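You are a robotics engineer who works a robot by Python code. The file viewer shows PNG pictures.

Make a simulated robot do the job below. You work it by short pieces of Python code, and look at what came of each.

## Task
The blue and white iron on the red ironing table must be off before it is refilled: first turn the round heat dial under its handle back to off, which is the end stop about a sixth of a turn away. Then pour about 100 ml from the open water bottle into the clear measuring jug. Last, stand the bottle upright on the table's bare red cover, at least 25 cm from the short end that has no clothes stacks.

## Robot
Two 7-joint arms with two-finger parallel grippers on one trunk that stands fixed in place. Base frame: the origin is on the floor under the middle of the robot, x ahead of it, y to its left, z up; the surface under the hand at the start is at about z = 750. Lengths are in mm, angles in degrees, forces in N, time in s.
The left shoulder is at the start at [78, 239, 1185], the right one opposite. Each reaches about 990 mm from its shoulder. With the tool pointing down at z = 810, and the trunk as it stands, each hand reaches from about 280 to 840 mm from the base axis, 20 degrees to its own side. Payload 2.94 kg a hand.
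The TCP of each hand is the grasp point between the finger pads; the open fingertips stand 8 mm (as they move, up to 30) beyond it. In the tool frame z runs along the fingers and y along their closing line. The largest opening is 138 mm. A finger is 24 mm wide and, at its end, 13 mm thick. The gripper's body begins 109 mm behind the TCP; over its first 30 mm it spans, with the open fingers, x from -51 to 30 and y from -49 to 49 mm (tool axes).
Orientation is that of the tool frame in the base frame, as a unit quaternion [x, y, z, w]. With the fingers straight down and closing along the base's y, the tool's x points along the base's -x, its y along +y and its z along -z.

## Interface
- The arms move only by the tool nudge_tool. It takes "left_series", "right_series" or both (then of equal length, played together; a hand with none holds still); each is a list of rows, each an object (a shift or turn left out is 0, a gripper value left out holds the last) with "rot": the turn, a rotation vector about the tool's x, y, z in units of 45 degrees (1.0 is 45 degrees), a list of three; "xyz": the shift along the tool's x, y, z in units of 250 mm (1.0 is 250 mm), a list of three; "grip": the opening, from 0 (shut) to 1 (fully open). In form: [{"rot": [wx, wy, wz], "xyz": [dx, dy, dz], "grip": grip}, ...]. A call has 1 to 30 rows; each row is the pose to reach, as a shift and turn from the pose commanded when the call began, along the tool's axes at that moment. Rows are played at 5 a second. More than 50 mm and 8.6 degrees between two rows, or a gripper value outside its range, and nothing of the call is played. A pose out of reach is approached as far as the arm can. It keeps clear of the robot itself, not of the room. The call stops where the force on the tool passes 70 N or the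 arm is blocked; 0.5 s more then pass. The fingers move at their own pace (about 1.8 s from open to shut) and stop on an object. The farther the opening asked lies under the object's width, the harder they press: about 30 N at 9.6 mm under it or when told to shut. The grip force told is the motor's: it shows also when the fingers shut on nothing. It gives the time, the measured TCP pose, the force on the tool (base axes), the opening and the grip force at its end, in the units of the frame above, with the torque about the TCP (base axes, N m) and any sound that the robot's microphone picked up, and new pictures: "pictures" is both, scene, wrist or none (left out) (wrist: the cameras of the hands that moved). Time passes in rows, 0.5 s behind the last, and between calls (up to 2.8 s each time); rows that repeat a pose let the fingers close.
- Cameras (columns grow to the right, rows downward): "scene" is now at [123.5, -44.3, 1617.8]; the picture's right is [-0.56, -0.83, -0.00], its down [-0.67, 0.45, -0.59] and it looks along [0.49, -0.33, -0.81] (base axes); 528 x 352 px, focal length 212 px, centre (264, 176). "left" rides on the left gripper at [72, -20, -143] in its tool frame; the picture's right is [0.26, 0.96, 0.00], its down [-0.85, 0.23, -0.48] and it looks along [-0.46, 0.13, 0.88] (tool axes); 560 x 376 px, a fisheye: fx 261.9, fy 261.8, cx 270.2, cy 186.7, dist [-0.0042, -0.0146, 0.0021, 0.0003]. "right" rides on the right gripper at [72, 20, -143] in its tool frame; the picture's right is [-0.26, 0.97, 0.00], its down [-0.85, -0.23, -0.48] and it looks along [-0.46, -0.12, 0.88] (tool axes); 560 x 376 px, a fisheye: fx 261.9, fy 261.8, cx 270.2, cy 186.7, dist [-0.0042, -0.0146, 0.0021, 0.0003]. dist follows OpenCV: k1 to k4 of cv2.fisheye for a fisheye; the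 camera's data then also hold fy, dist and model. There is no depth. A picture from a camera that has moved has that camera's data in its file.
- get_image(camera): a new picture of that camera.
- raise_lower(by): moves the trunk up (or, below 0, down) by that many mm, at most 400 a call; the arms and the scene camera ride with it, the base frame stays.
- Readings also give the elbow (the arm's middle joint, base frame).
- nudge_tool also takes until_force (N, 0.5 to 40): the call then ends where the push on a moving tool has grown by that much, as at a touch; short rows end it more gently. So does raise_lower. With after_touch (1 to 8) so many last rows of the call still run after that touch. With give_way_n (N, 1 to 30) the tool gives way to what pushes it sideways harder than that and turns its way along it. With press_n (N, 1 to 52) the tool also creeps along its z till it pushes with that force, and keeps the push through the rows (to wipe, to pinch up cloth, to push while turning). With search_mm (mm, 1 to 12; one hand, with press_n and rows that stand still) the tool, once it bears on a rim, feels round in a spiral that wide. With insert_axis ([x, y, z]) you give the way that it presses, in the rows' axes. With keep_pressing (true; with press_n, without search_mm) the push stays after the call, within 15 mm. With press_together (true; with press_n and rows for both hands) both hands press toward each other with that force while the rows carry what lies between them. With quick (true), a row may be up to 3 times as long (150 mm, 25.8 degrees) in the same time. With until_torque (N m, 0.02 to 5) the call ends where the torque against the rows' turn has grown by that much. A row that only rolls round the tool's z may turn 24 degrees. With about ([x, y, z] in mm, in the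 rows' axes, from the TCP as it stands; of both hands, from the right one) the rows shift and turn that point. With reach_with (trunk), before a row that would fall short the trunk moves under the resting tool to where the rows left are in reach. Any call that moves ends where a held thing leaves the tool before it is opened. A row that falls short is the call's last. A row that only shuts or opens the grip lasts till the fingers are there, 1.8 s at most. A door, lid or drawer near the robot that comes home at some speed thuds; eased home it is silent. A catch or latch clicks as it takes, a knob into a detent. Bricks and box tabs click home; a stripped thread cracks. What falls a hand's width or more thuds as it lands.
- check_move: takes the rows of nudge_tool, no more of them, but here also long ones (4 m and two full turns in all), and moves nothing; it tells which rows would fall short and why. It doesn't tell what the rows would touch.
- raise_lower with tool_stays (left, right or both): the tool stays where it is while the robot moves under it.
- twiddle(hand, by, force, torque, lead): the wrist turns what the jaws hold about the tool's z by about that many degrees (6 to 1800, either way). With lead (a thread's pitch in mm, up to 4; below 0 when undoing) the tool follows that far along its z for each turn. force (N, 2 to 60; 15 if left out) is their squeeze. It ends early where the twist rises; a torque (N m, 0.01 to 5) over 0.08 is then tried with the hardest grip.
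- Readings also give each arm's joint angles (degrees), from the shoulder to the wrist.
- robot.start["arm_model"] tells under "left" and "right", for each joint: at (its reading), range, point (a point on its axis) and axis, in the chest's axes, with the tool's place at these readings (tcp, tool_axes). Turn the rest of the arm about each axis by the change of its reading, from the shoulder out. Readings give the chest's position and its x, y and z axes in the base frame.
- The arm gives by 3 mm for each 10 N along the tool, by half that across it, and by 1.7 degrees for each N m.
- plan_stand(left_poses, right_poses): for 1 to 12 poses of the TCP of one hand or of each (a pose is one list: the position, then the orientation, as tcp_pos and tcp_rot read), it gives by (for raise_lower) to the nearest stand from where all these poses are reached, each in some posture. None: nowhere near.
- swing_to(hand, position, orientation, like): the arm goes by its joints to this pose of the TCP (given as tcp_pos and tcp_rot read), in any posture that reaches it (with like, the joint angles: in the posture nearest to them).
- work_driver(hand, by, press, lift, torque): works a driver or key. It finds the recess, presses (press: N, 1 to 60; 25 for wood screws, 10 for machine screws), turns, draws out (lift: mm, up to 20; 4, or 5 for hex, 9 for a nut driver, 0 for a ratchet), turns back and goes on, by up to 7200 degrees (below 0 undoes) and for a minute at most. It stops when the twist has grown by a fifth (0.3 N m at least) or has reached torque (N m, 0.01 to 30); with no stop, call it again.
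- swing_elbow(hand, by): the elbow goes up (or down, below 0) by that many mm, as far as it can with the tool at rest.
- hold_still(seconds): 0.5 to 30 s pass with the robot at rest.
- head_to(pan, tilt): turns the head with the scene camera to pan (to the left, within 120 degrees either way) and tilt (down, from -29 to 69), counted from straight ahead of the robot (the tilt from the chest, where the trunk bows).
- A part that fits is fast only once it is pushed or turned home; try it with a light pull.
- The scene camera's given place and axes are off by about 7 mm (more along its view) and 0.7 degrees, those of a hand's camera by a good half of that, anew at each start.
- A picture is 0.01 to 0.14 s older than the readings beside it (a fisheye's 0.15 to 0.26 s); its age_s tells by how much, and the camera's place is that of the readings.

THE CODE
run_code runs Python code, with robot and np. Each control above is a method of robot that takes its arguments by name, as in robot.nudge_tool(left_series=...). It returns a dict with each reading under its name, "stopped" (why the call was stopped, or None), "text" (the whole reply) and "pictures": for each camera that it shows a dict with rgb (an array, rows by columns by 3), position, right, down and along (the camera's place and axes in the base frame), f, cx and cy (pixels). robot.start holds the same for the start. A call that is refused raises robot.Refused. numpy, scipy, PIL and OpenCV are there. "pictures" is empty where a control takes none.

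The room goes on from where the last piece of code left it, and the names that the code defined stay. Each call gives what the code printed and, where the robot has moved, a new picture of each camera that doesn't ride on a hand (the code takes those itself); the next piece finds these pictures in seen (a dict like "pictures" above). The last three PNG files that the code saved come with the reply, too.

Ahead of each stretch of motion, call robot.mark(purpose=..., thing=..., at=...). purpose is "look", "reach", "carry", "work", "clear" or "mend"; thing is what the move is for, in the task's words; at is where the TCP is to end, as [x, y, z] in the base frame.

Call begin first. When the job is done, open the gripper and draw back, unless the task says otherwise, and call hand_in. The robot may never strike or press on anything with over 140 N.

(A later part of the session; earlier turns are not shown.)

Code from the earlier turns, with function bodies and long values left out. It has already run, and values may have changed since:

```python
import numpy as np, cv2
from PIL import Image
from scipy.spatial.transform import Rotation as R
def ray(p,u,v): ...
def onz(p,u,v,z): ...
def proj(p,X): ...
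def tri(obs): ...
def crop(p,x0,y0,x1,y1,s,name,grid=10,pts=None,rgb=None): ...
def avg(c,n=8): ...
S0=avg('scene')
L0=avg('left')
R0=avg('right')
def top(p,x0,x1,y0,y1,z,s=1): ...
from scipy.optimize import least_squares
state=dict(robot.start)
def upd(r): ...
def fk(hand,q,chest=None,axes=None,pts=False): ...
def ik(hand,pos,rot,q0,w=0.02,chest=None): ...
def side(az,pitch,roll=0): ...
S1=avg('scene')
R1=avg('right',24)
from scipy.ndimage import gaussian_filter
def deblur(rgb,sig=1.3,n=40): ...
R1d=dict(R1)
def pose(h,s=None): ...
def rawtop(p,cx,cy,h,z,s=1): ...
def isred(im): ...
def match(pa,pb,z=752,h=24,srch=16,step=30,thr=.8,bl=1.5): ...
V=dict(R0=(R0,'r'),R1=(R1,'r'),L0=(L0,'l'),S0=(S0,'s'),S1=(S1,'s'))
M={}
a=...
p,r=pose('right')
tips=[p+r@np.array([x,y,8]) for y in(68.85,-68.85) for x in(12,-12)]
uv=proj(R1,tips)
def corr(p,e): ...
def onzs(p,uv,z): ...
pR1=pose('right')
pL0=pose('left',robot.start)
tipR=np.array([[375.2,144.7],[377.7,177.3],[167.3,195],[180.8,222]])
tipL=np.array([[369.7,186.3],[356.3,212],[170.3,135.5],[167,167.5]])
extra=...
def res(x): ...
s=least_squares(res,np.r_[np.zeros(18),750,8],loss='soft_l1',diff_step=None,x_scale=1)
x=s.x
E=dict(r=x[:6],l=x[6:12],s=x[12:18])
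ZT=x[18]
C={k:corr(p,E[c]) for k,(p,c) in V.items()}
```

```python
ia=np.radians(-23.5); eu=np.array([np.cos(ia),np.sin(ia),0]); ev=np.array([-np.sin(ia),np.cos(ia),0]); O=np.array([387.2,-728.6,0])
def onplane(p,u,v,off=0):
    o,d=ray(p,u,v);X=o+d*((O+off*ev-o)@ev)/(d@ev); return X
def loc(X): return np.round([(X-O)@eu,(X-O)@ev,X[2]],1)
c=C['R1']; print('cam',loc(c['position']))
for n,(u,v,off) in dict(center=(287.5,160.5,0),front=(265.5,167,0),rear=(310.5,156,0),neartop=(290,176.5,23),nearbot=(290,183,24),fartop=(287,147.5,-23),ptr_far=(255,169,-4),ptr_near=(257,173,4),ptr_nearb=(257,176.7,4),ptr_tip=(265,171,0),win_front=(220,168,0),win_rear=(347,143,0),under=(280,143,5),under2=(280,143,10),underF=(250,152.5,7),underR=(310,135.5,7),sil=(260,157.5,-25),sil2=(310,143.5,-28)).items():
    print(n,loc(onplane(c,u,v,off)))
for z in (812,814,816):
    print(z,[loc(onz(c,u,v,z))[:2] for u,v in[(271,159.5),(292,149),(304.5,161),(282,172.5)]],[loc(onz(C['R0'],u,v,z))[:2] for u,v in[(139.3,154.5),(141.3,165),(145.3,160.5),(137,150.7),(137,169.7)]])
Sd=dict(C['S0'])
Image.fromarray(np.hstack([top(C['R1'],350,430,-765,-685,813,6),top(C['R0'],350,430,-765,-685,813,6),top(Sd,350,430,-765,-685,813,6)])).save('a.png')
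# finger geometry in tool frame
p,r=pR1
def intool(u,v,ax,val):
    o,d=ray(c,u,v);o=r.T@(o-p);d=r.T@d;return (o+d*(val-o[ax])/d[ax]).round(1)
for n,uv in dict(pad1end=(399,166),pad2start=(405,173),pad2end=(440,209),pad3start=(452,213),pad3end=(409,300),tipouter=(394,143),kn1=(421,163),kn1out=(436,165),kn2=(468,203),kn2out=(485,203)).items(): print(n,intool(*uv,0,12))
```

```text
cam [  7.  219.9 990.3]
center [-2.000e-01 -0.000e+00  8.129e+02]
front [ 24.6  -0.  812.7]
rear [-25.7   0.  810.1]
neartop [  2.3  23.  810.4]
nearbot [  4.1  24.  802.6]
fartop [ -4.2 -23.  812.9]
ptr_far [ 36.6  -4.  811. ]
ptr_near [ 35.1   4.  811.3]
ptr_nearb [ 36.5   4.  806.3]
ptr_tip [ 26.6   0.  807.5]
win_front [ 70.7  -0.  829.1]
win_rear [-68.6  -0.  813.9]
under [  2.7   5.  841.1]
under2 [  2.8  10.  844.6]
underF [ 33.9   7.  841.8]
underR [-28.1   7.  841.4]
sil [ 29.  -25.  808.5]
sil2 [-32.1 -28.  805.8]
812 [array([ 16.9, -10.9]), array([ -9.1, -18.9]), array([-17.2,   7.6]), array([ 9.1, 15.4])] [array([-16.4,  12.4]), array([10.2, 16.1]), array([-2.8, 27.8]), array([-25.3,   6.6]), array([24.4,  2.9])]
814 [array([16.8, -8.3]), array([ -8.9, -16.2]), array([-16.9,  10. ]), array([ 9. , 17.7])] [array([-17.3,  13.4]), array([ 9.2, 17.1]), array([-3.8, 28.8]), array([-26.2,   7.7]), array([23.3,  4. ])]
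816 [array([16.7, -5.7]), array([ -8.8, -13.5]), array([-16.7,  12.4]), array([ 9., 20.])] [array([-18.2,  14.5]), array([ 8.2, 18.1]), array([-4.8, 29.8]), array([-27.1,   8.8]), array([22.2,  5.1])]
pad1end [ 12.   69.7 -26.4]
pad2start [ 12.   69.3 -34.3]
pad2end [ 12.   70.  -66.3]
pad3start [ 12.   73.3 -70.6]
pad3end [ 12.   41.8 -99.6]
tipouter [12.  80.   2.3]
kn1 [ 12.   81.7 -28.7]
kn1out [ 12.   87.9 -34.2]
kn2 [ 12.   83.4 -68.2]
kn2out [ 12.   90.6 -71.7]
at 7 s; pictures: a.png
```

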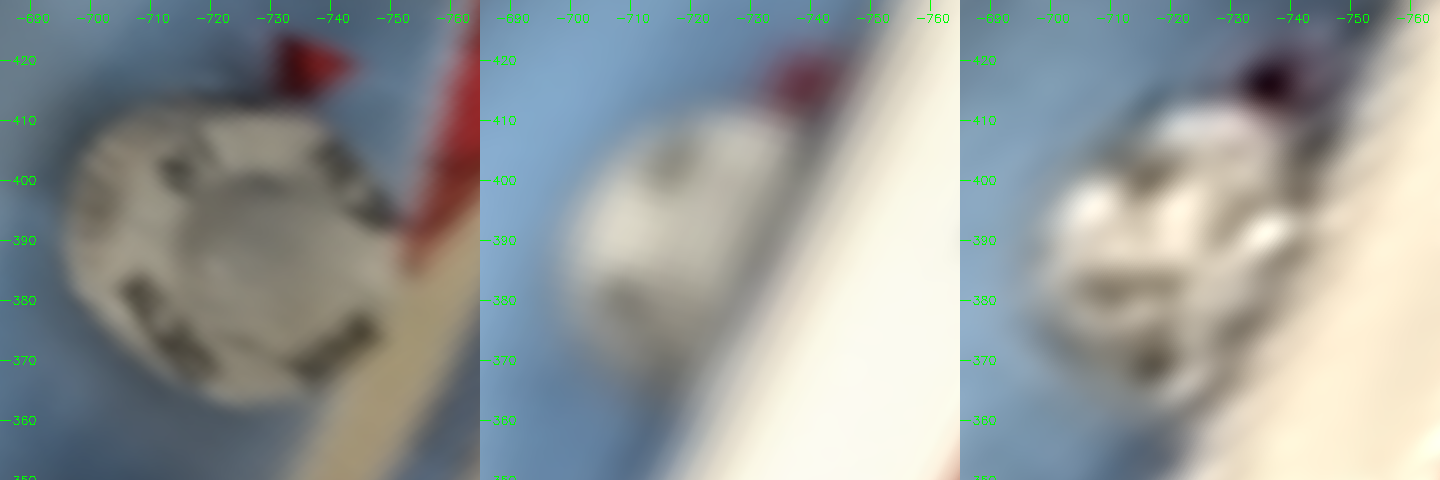

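```python
from scipy.spatial.transform import Slerp
def cam(c,n=8): return corr(avg(c,n),E[c[0]])
def rows(h,way,base=None):
    p0,r0=pose(h) if base is None else base; out=[]
    for w in way:
        d=dict(xyz=(r0.T@(np.array(w[0])-p0)/250).tolist(),rot=(np.degrees(R.from_matrix(r0.T@w[1]).as_rotvec())/45).tolist())
        if len(w)>2 and w[2] is not None: d['grip']=float(np.clip(w[2]/138,0,1))
        out.append(d)
    return out
def line(a,b,n,g=None,ease=True):
    sl=Slerp([0,1],R.from_matrix([a[1],b[1]]));o=[]
    for i in range(1,n+1):
        t=i/n; t=(.5-.5*np.cos(np.pi*t)) if ease else t
        o.append((a[0]+(np.array(b[0])-a[0])*t,sl(t).as_matrix(),g))
    return o
def brief(r,h='right'):
    print({k:r.get(k) for k in('stopped','clock',h+'_tcp_pos',h+'_ft_force',h+'_ft_torque',h+'_width',h+'_grip_force',h+'_joint angles')})
    for l in r['text'].split('\n'):
        if not l.startswith(('left_','right_','clock','trunk t','chest','head pan')): print('  >',l)
DC=np.array([387,-727.3,820.]); AZ0=-113.5
def dpose(th,back,pitch=7,dz=0):
    Rm=side(AZ0+th,pitch); return DC+[0,0,dz]-back*Rm[:,2],Rm
qq=state['right_joint angles']
for th,back in[(19,78),(19,22),(0,22),(-19,22),(-30,22)]:
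    qq,e=ik('right',*dpose(th,back),qq);print(th,back,qq.round(0),round(e,1),fk('right',qq,pts=True)[2][3].round(0))
way=line(pose('right'),dpose(19,78),8)+[dpose(19,50),dpose(19,22)]+[dpose(t,22) for t in range(12,-31,-7)]
print(robot.check_move(right_series=rows('right',way))['text'])
```

```text
19 78 [  85.   66. -132.   98. -131.  106.  163.] 0.0 [ 344. -509. 1183.]
19 22 [  84.   69. -134.   94. -135.  100.  160.] 0.0 [ 327. -525. 1185.]
0 22 [  80.   66. -127.   76. -120.  103.  152.] 0.0 [ 340. -513. 1162.]
-19 22 [  74.   60. -121.   51. -109.  108.  141.] 0.0 [ 353. -495. 1121.]
-30 22 [  70.   54. -118.   32. -105.  111.  132.] 0.0 [ 362. -473. 1081.]
every row is in reach
at 7 s; pictures: scene
```

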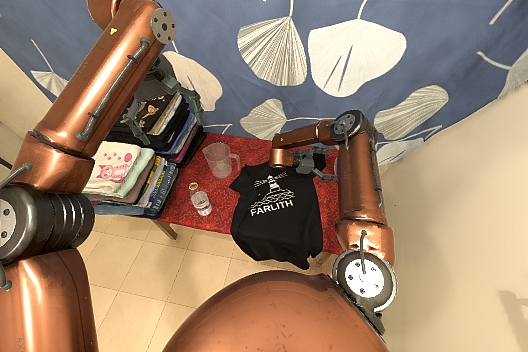

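```python
T=dpose(19,78)
robot.mark(purpose='reach',thing='heat dial of the iron',at=T[0].round().tolist())
r=upd(robot.nudge_tool(right_series=rows('right',line(pose('right'),T,9,g=64)))); brief(r)
R2=cam('right',24); pR2=pose('right'); print(T[0])
R2d=dict(R2);R2d['rgb']=deblur(R2['rgb'],1.3,60)
crop(R2,0,0,560,376,3,'a.png',grid=50)
u,v=proj(R2,[387,-727.3,813])[0].astype(int); print(u,v)
crop(R2d,u-75,v-45,u+75,v+75,9,'b.png')
Image.fromarray(top(R2d,350,430,-765,-685,813,10)).save('c.png')
```

```text
{'stopped': None, 'clock': 8.9, 'right_tcp_pos': [391.8, -649.6, 829.5], 'right_ft_force': [0.3, -0.3, 0.0], 'right_ft_torque': [0.01, 0.0, 0.01], 'right_width': 63.8, 'right_grip_force': 0.1, 'right_joint angles': [84.9, 66.1, -131.1, 99.0, -131.0, 107.0, 163.0]}
  > right joints allow a turn about the tool's z of: [10.0, -340.0]
[ 393.07419334 -650.12005588  829.50580879]
272 155
at 9 s; pictures: scene, a.png, b.png, c.png
```

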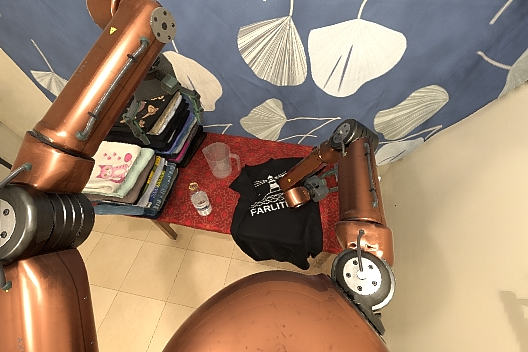

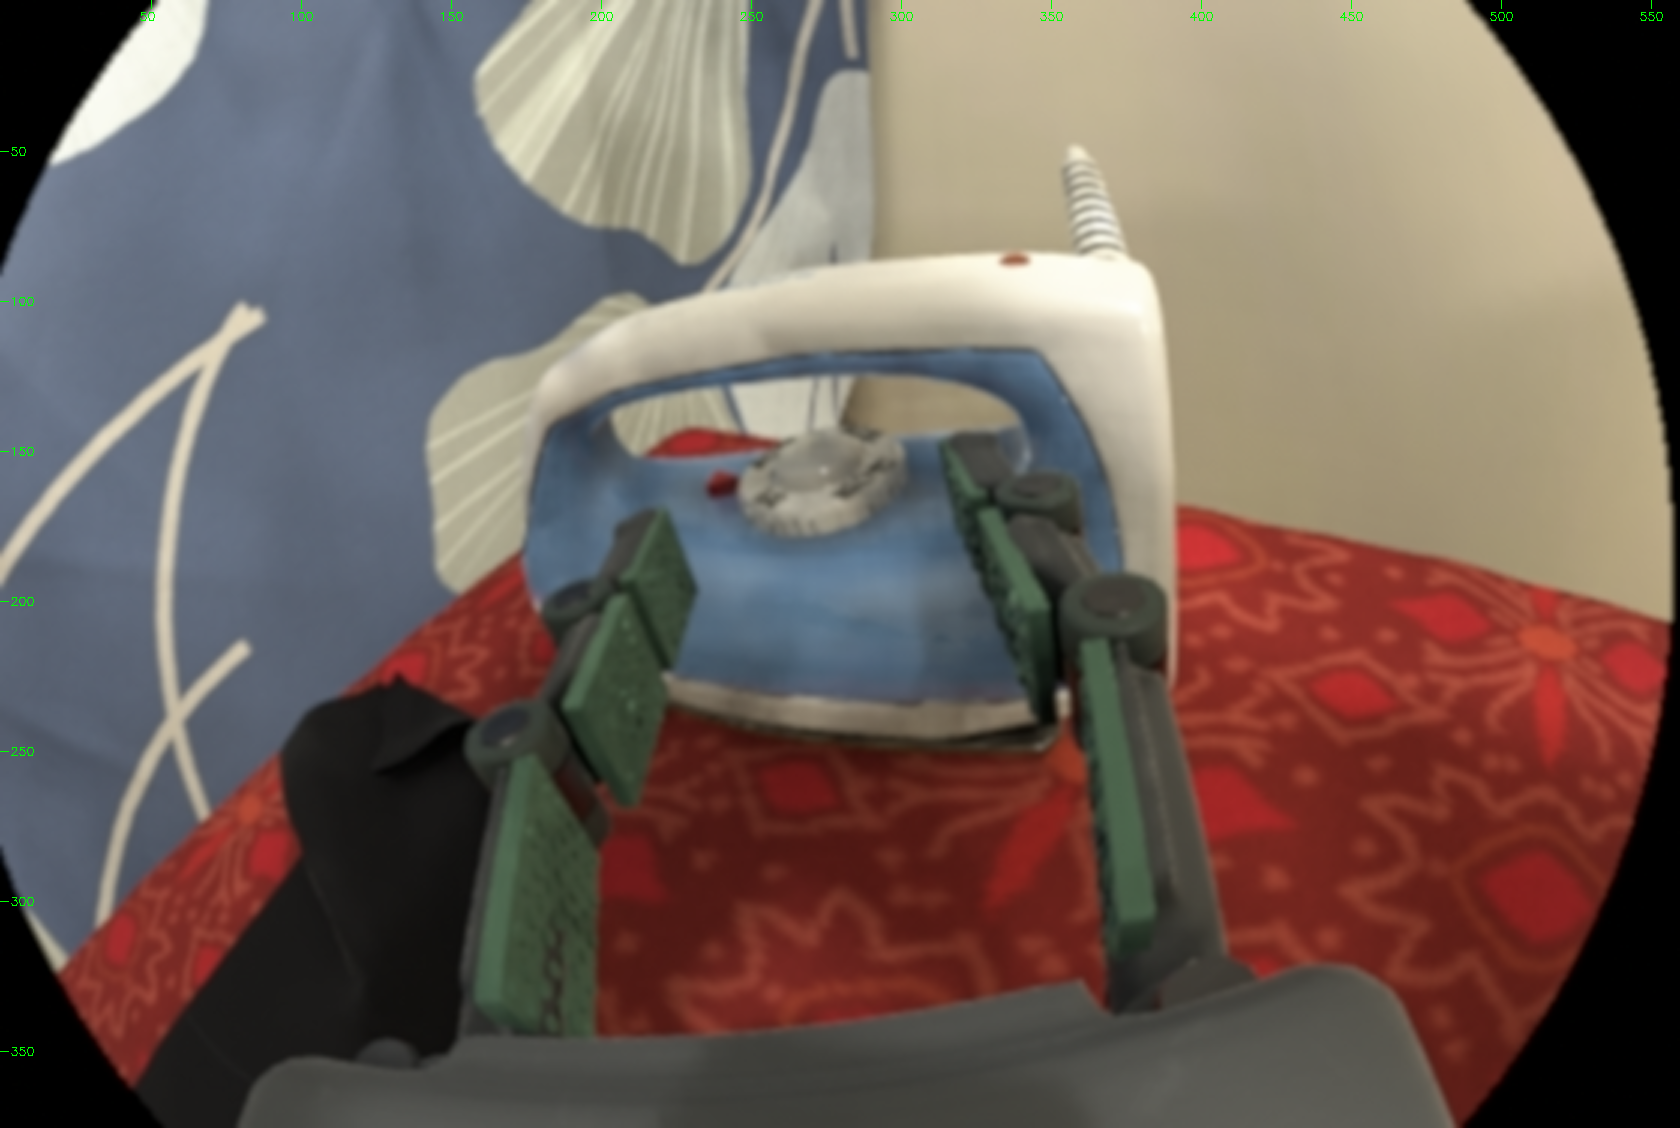

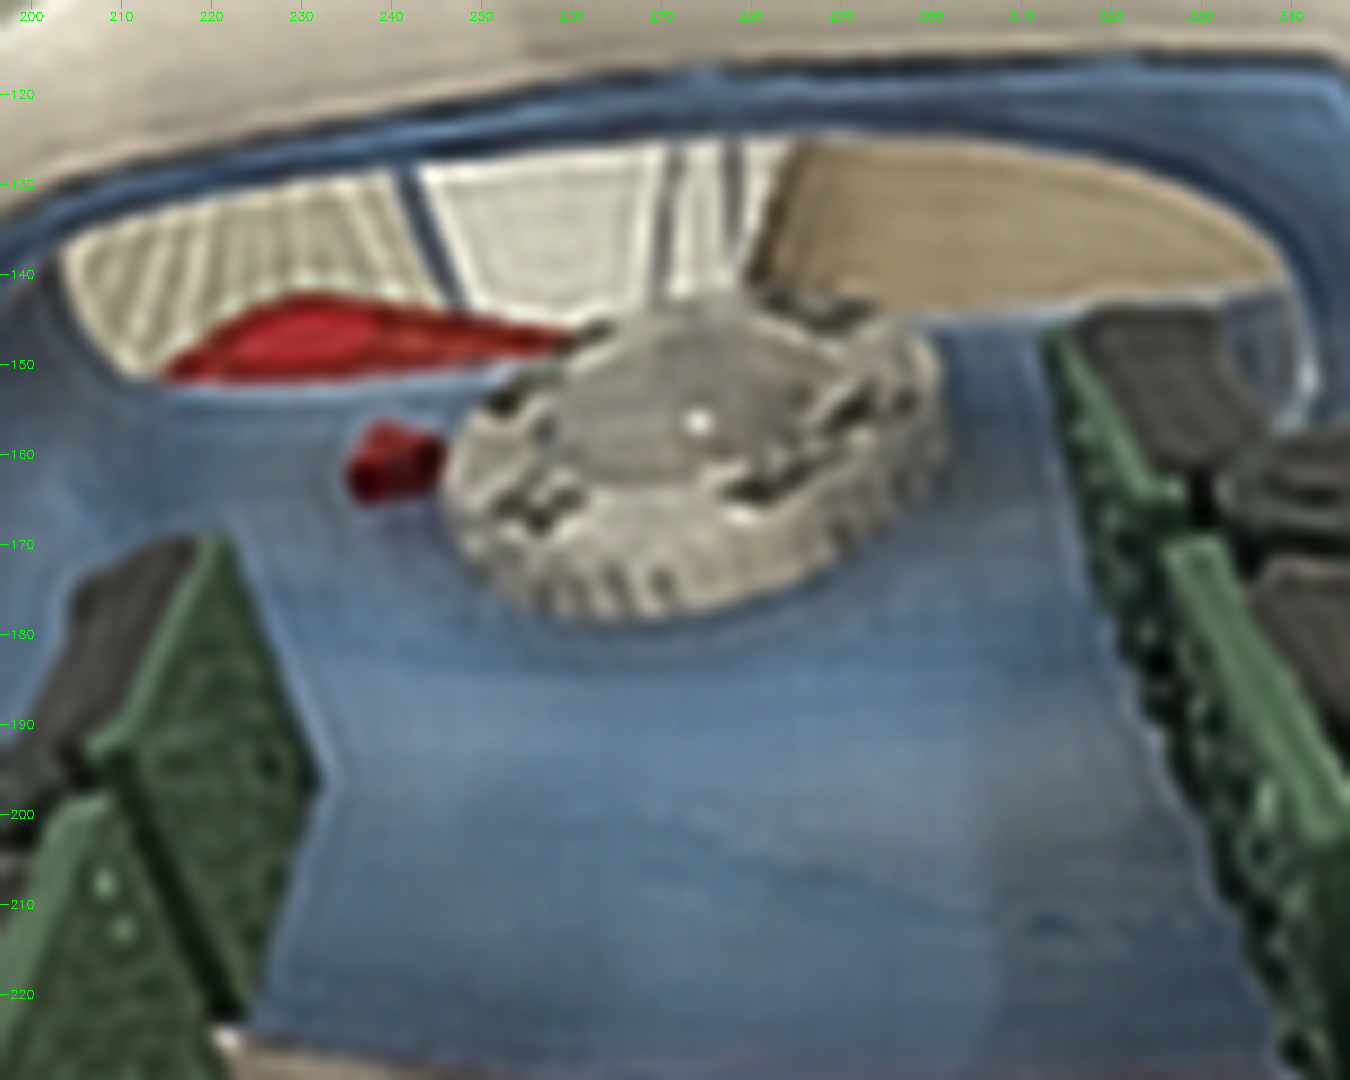

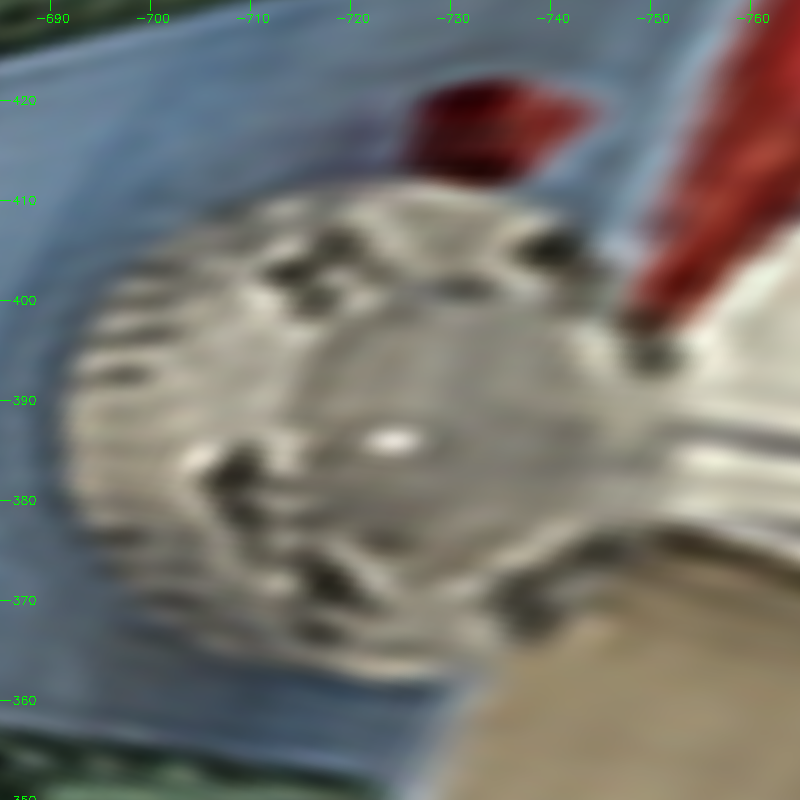

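```python
c=R2;p,r=pR2
print('tips',intool(313,146,0,12),intool(221.5,169,0,12),intool(232.3,196.5,0,-12),intool(232.3,196.5,1,-31.9),intool(221.5,169,1,-31.9))
print('outer',intool(332,144,0,12),intool(359,163,0,12),intool(387,200,0,12),intool(370,200,0,13),intool(345,164,0,13))
c1=C['R1']
for n,a,b in [('lamp',(340.5,101.2),(337.5,86.3)),('lab0',(283.7,173),(256.3,166.5)),('lab1a',(302.5,166.7),(281,163.5)),('lab2',(292,148.7),(286.5,143.7)),('lab3',(268.3,163.5),(252.3,154)),('ptr far',(255.3,169),(239.3,156.7)),('ptr near',(256.7,173),(235.3,161)),('ptr nb',(257.3,176.7),(236.7,165.3))]:
    X,e=tri([(c1,*a),(R2,*b)]);print(n,loc(X),e)
def circ(cx,cy,z,rad,n=48):
    a=np.linspace(0,2*np.pi,n,endpoint=False);return np.stack([cx+rad*np.cos(a),cy+rad*np.sin(a),np.full(n,z)],1)
pts=np.vstack([circ(387,-727.5,812,24),circ(387,-727.5,804.5,24.5)])
R1c=dict(c1);R1c['rgb']=R1d['rgb']
a=crop(R1c,245,130,325,200,9,'a.png',pts=proj(c1,pts));b=crop(R2d,228,125,308,195,9,'a.png',pts=proj(R2,pts))
Image.fromarray(np.hstack([a,b])).save('a.png')
for n,(u,v,off) in dict(f=(203.5,138,3),f2=(210,151,0),r=(342,150,0),r2=(338,138,3),r3=(330,131,5),r4=(320,127.5,5),r5=(300,124.5,5),m=(270,125.5,5),m2=(240,128,5),m3=(220,131,5),s1=(230,152,-10),s2=(310,145,-12)).items(): print(n,loc(onplane(R2,u,v,off)))
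```

```text
tips [12.  31.4 29.2] [ 12.  -33.4  27.9] [-12.  -33.8  29.7] [ -8.9 -31.9  23.9] [ 13.8 -31.9  23.2]
outer [12.  43.8 25.1] [ 12.   51.5 -10.6] [ 12.   52.5 -49.3] [ 13.   45.3 -47.8] [ 13.   43.8 -10. ]
lamp [-6.580e+01  2.000e-01  8.669e+02] [0.0, 0.0]
lab0 [  7.6  20.4 814.8] [0.2, 0.2]
lab1a [-13.   16.9 813.5] [0.2, 0.2]
lab2 [ -9.1 -17.4 813.5] [0.0, 0.0]
lab3 [ 20.8  -3.3 813.6] [0.1, 0.1]
ptr far [ 36.2  -4.4 810.8] [0.3, 0.3]
ptr near [ 35.2   5.9 812.9] [0.1, 0.1]
ptr nb [ 36.    5.3 807.5] [0.2, 0.2]
f [ 61.6   3.  839.4]
f2 [ 62.8   0.  823.2]
r [-61.7   0.  812.9]
r2 [-60.2   3.  825.7]
r3 [-55.1   5.  833.3]
r4 [-47.8   5.  837. ]
r5 [-32.6   5.  841.2]
m [ -7.9   5.  843.2]
m2 [ 19.3   5.  844.6]
m3 [ 39.6   5.  844.6]
s1 [ 47.9 -10.  814.3]
s2 [-32.4 -12.  813.1]
at 9 s; pictures: a.png
```

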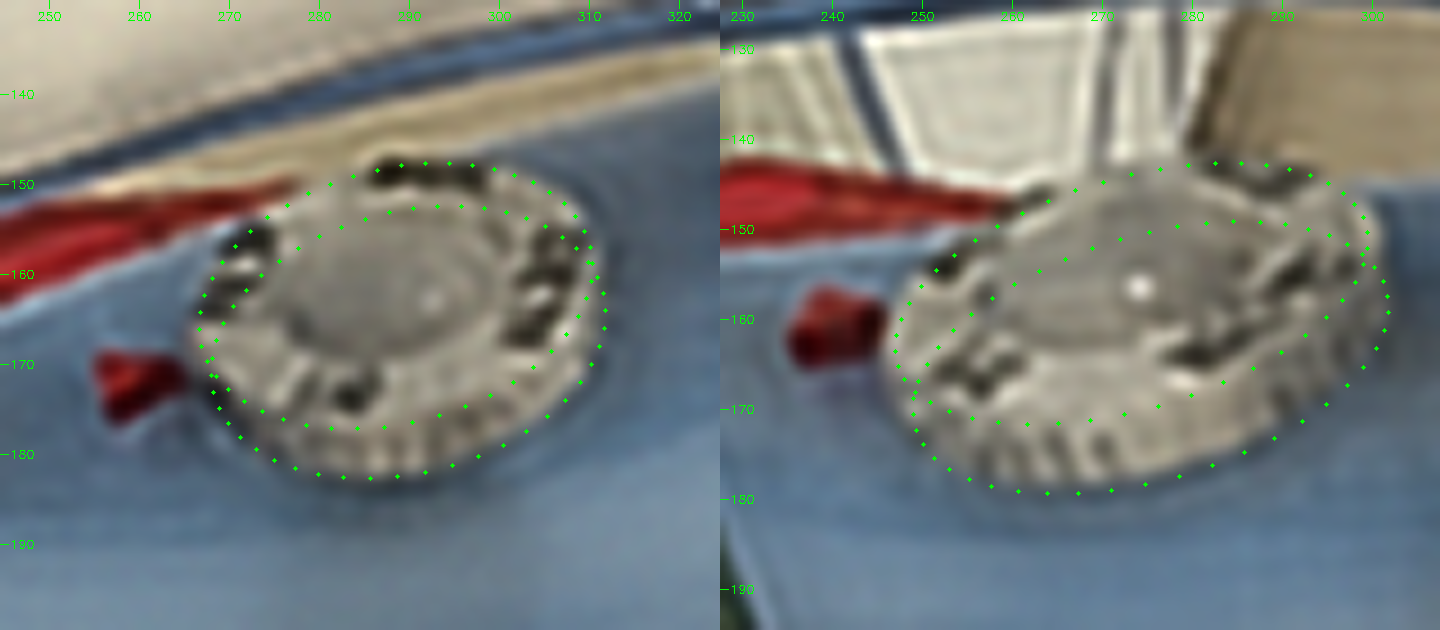

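```python
DC=np.array([387.3,-727.3,821.3])
A=dpose(14,58,4,0.5);T=dpose(14,19,4)
robot.mark(purpose='reach',thing='heat dial of the iron',at=T[0].round().tolist())
way=line(pose('right'),A,4,g=58,ease=False)+line(A,T,8,g=58,ease=False)
r=upd(robot.nudge_tool(right_series=rows('right',way),until_force=2.5)); brief(r); print(T[0])
def dialview(n=12):
    c=cam('right',n);d=dict(c);d['rgb']=deblur(c['rgb'],1.3,50)
    u,v=proj(c,[387,-727.3,813])[0].astype(int)
    crop(c,u-130,v-90,u+130,v+90,5,'a.png',grid=20)
    Image.fromarray(top(d,345,435,-772,-682,813.5,9)).save('b.png')
    return c,d
R3,R3d=dialview()
```

```text
{'stopped': "stopped in row 12 (right hand): the force on the tool changed by as much as was asked; the commanded pose now lies on the row's line, as far along as the tool got", 'clock': 12.2, 'right_tcp_pos': [391.4, -705.6, 823.1], 'right_ft_force': [0.8, -0.1, 0.4], 'right_ft_torque': [-0.01, -0.02, -0.02], 'right_width': 57.9, 'right_grip_force': 0.0, 'right_joint angles': [81.3, 67.2, -130.6, 88.9, -131.7, 103.6, 158.4]}
  > right joints allow a turn about the tool's z of: [20.0, -330.0]
  > stopped in row 12 (right hand): the force on the tool changed by as much as was asked; the commanded pose now lies on the row's line, as far along as the tool got
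[ 390.42826561 -708.60622187  822.625373  ]
at 12 s; pictures: scene, a.png, b.png
```

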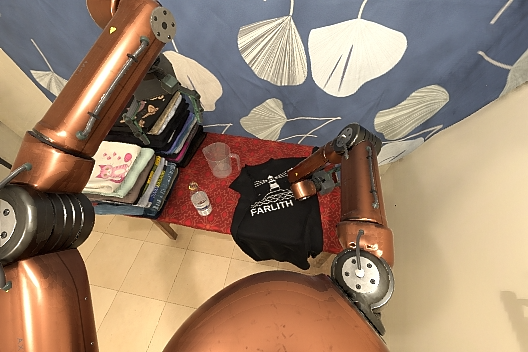

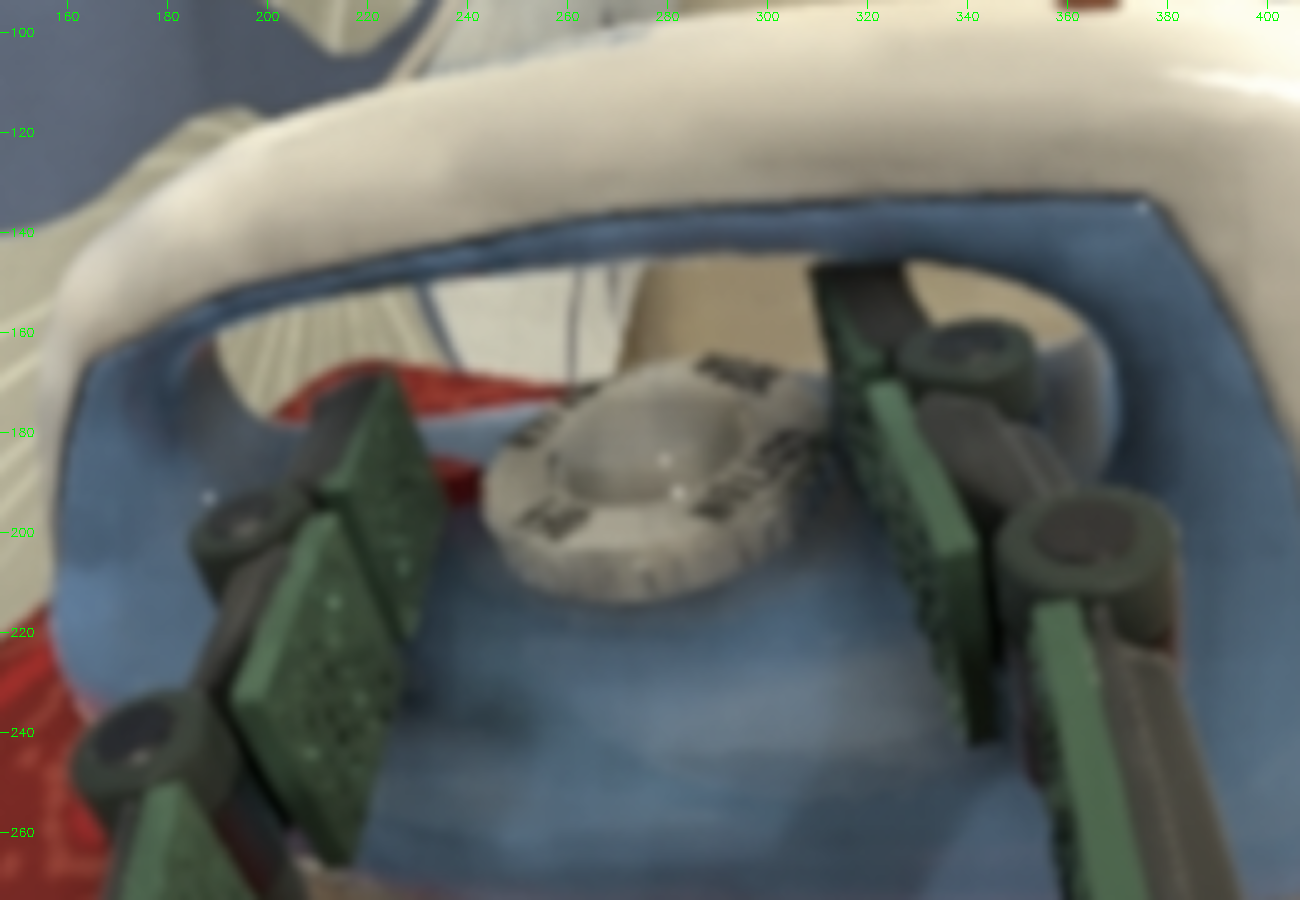

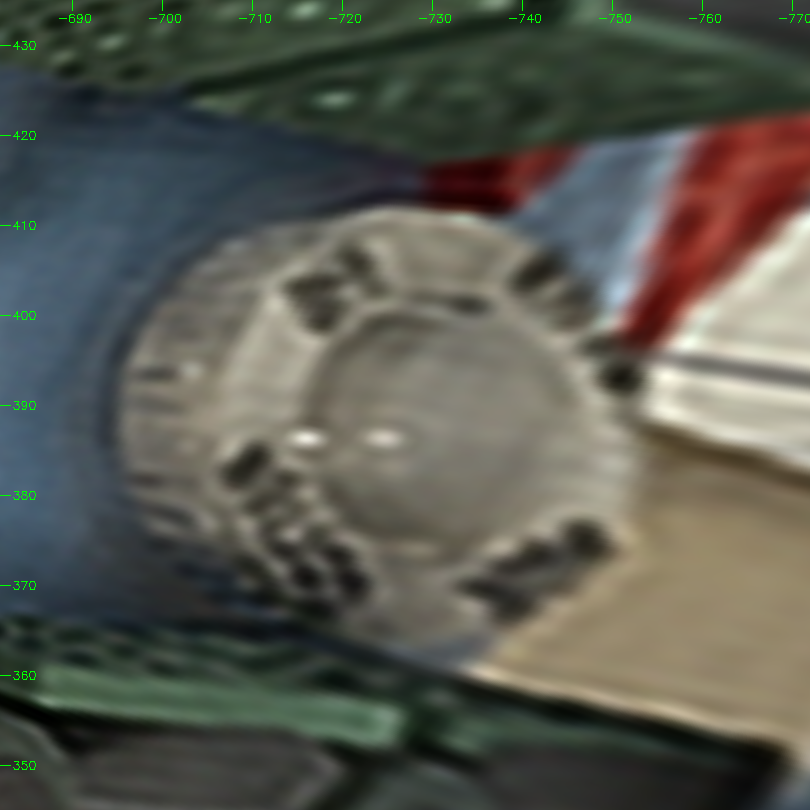

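```python
print(state['text'])
pR3=pose('right');p,r=pR3
print(r.round(3), T[1].round(3))
for y in(29,-29,42,-42):
    print(y,loc(p+r@[-12,y,29]),loc(p+r@[12,y,29]))
pts=np.vstack([circ(387.3,-727.3,812.5,24),[[326.8,-702.2,866.9],O+36.2*eu-4.4*ev+[0,0,811],O+26.3*eu+[0,0,811],O+35.5*eu+5.5*ev+[0,0,812]],[p+r@[x,y,29] for x in(12,-12) for y in(29,-29)]])
crop(R3d,205,140,345,230,9,'a.png',pts=proj(R3,pts))
crop(R3,0,0,560,376,3,'b.png',grid=50,pts=proj(R3,pts))
m=match(R2,R3,z=ZT,step=20);print(len(m),np.median(m[:,6:],0) if len(m) else None)
print(proj(R3,[326.8,-702.2,866.9]))
crop(R3,335,70,405,120,10,'c.png',pts=proj(R3,pts))
```

```text
clock: 12.2
left_tcp_pos: [622.5, -89.7, 1236.2]
left_tcp_rot: [0.0, 1.0, 0.001, 0.0]
left_ft_force: [-0.5, 0.8, -0.1]
left_ft_torque: [-0.02, 0.0, 0.04]
left_width: 137.6
left_grip_force: 0.1
left_joint angles: [120.5, 17.6, -56.9, 51.8, 100.8, -115.3, 66.3]
left_elbow: [408.5, 153.9, 1343.1]
right_tcp_pos: [391.4, -705.6, 823.1]
right_tcp_rot: [-0.473, 0.557, -0.442, -0.52]
right_ft_force: [0.8, -0.1, 0.4]
right_ft_torque: [-0.01, -0.02, -0.02]
right_width: 57.9
right_grip_force: 0.0
right_joint angles: [81.3, 67.2, -130.6, 88.9, -131.7, 103.6, 158.4]
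right_elbow: [332.7, -519.8, 1165.8]
right joints allow a turn about the tool's z of: [20.0, -330.0]
trunk travel left (down, up): [-328.0, 406.0]
chest position: [36.2, -0.5, 1156.5]
chest axes: [[0.9949, 0.0, -0.1007], [0.0001, 1.0, 0.0002], [0.1007, -0.0002, 0.9949]]
head pan, tilt: [-34.0, 54.0]
stopped in row 12 (right hand): the force on the tool changed by as much as was asked; the commanded pose now lies on the row's line, as far along as the tool got
[[-0.011 -0.987 -0.161]
 [-0.067  0.162 -0.985]
 [ 0.998 -0.    -0.068]] [[-0.012 -0.986 -0.165]
 [-0.069  0.165 -0.984]
 [ 0.998  0.    -0.07 ]]
29 [-26.5 -11.6 809.1] [-26.1 -13.2 833.1]
-29 [ 29.7   2.6 809.2] [ 30.1   1.  833.1]
42 [-39.1 -14.8 809.1] [-38.7 -16.4 833.1]
-42 [ 42.3   5.8 809.2] [ 42.7   4.2 833.1]
7 [0.13539115 0.54158527]
[[366.32150934  93.28899508]]
at 12 s; pictures: a.png, b.png, c.png
```

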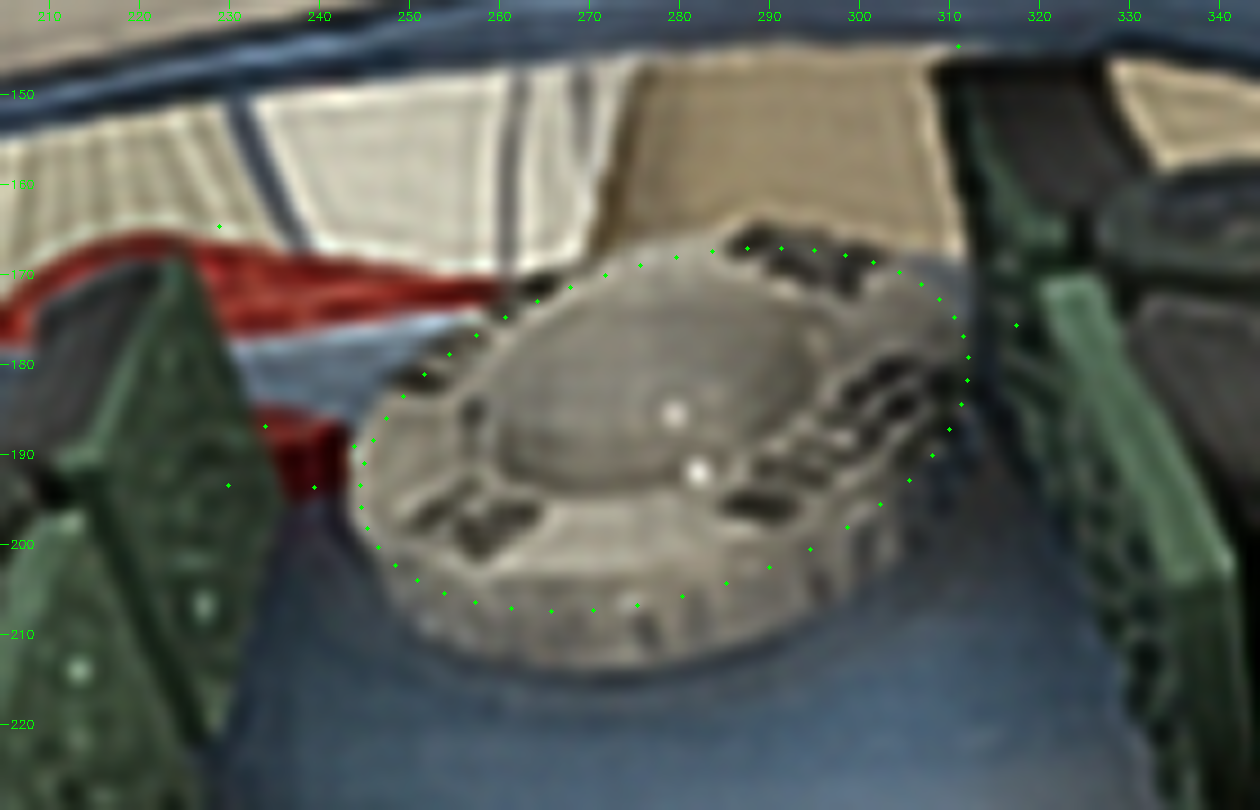

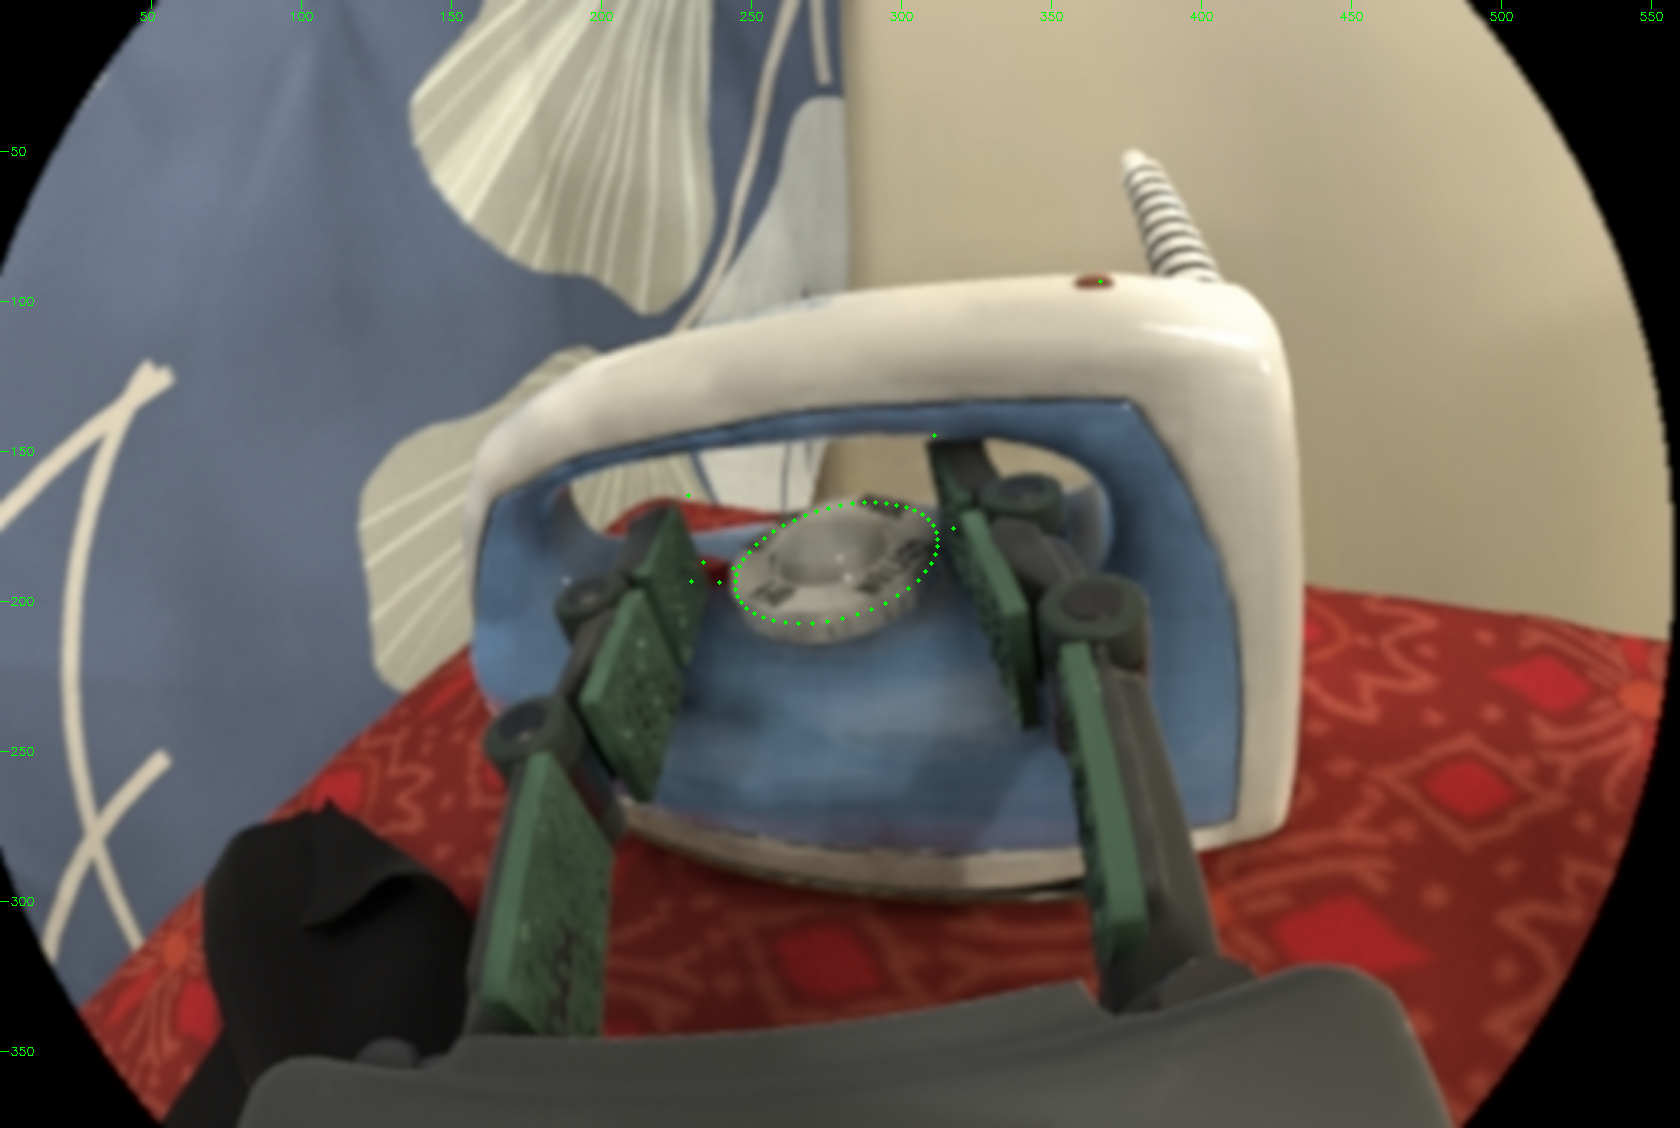

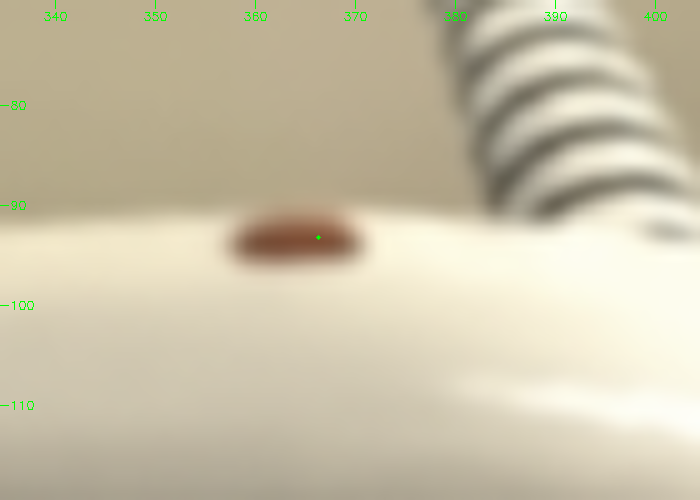

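```python
g=robot.get_image(camera='right');print([k for k in g],g['text'][:300])
R3=cam('right',24);R3d=dict(R3);R3d['rgb']=deblur(R3['rgb'],1.3,40)
a=crop(R2d,180,155,250,235,9,'a.png');b=crop(R3d,180,155,250,235,9,'a.png');Image.fromarray(np.hstack([a,b])).save('a.png')
a=crop(R2d,295,135,365,215,9,'b.png');b=crop(R3d,295,135,365,215,9,'b.png');Image.fromarray(np.hstack([a,b])).save('b.png')
def sideview(p,off,u0=-130,u1=150,z0=745,z1=885,s=4):
    U,Z=np.meshgrid(np.arange(u0,u1,1/s),np.arange(z1,z0,-1/s))
    X=O+U.ravel()[:,None]*eu+off*ev+Z.ravel()[:,None]*np.array([0,0,1])
    uv=proj(p,X).astype(np.float32)
    im=cv2.remap(p['rgb'],uv[:,0].reshape(U.shape),uv[:,1].reshape(U.shape),cv2.INTER_CUBIC)
    for u in range(u0//10*10+10,u1,10):
        for z in range(z0//10*10+10,z1,10): cv2.circle(im,(int((u-u0)*s),int((z1-z)*s)),1,(0,255,0) if z!=810 and u else (255,255,0),-1)
    return im
Image.fromarray(np.vstack([sideview(q,1,-80,80,795,850,8) for q in(R1c,R2d,R3d)])).save('c.png')
```

```text
['stopped', 'text', 'taken', 'pictures'] taken
at 12 s; pictures: a.png, b.png, c.png
```

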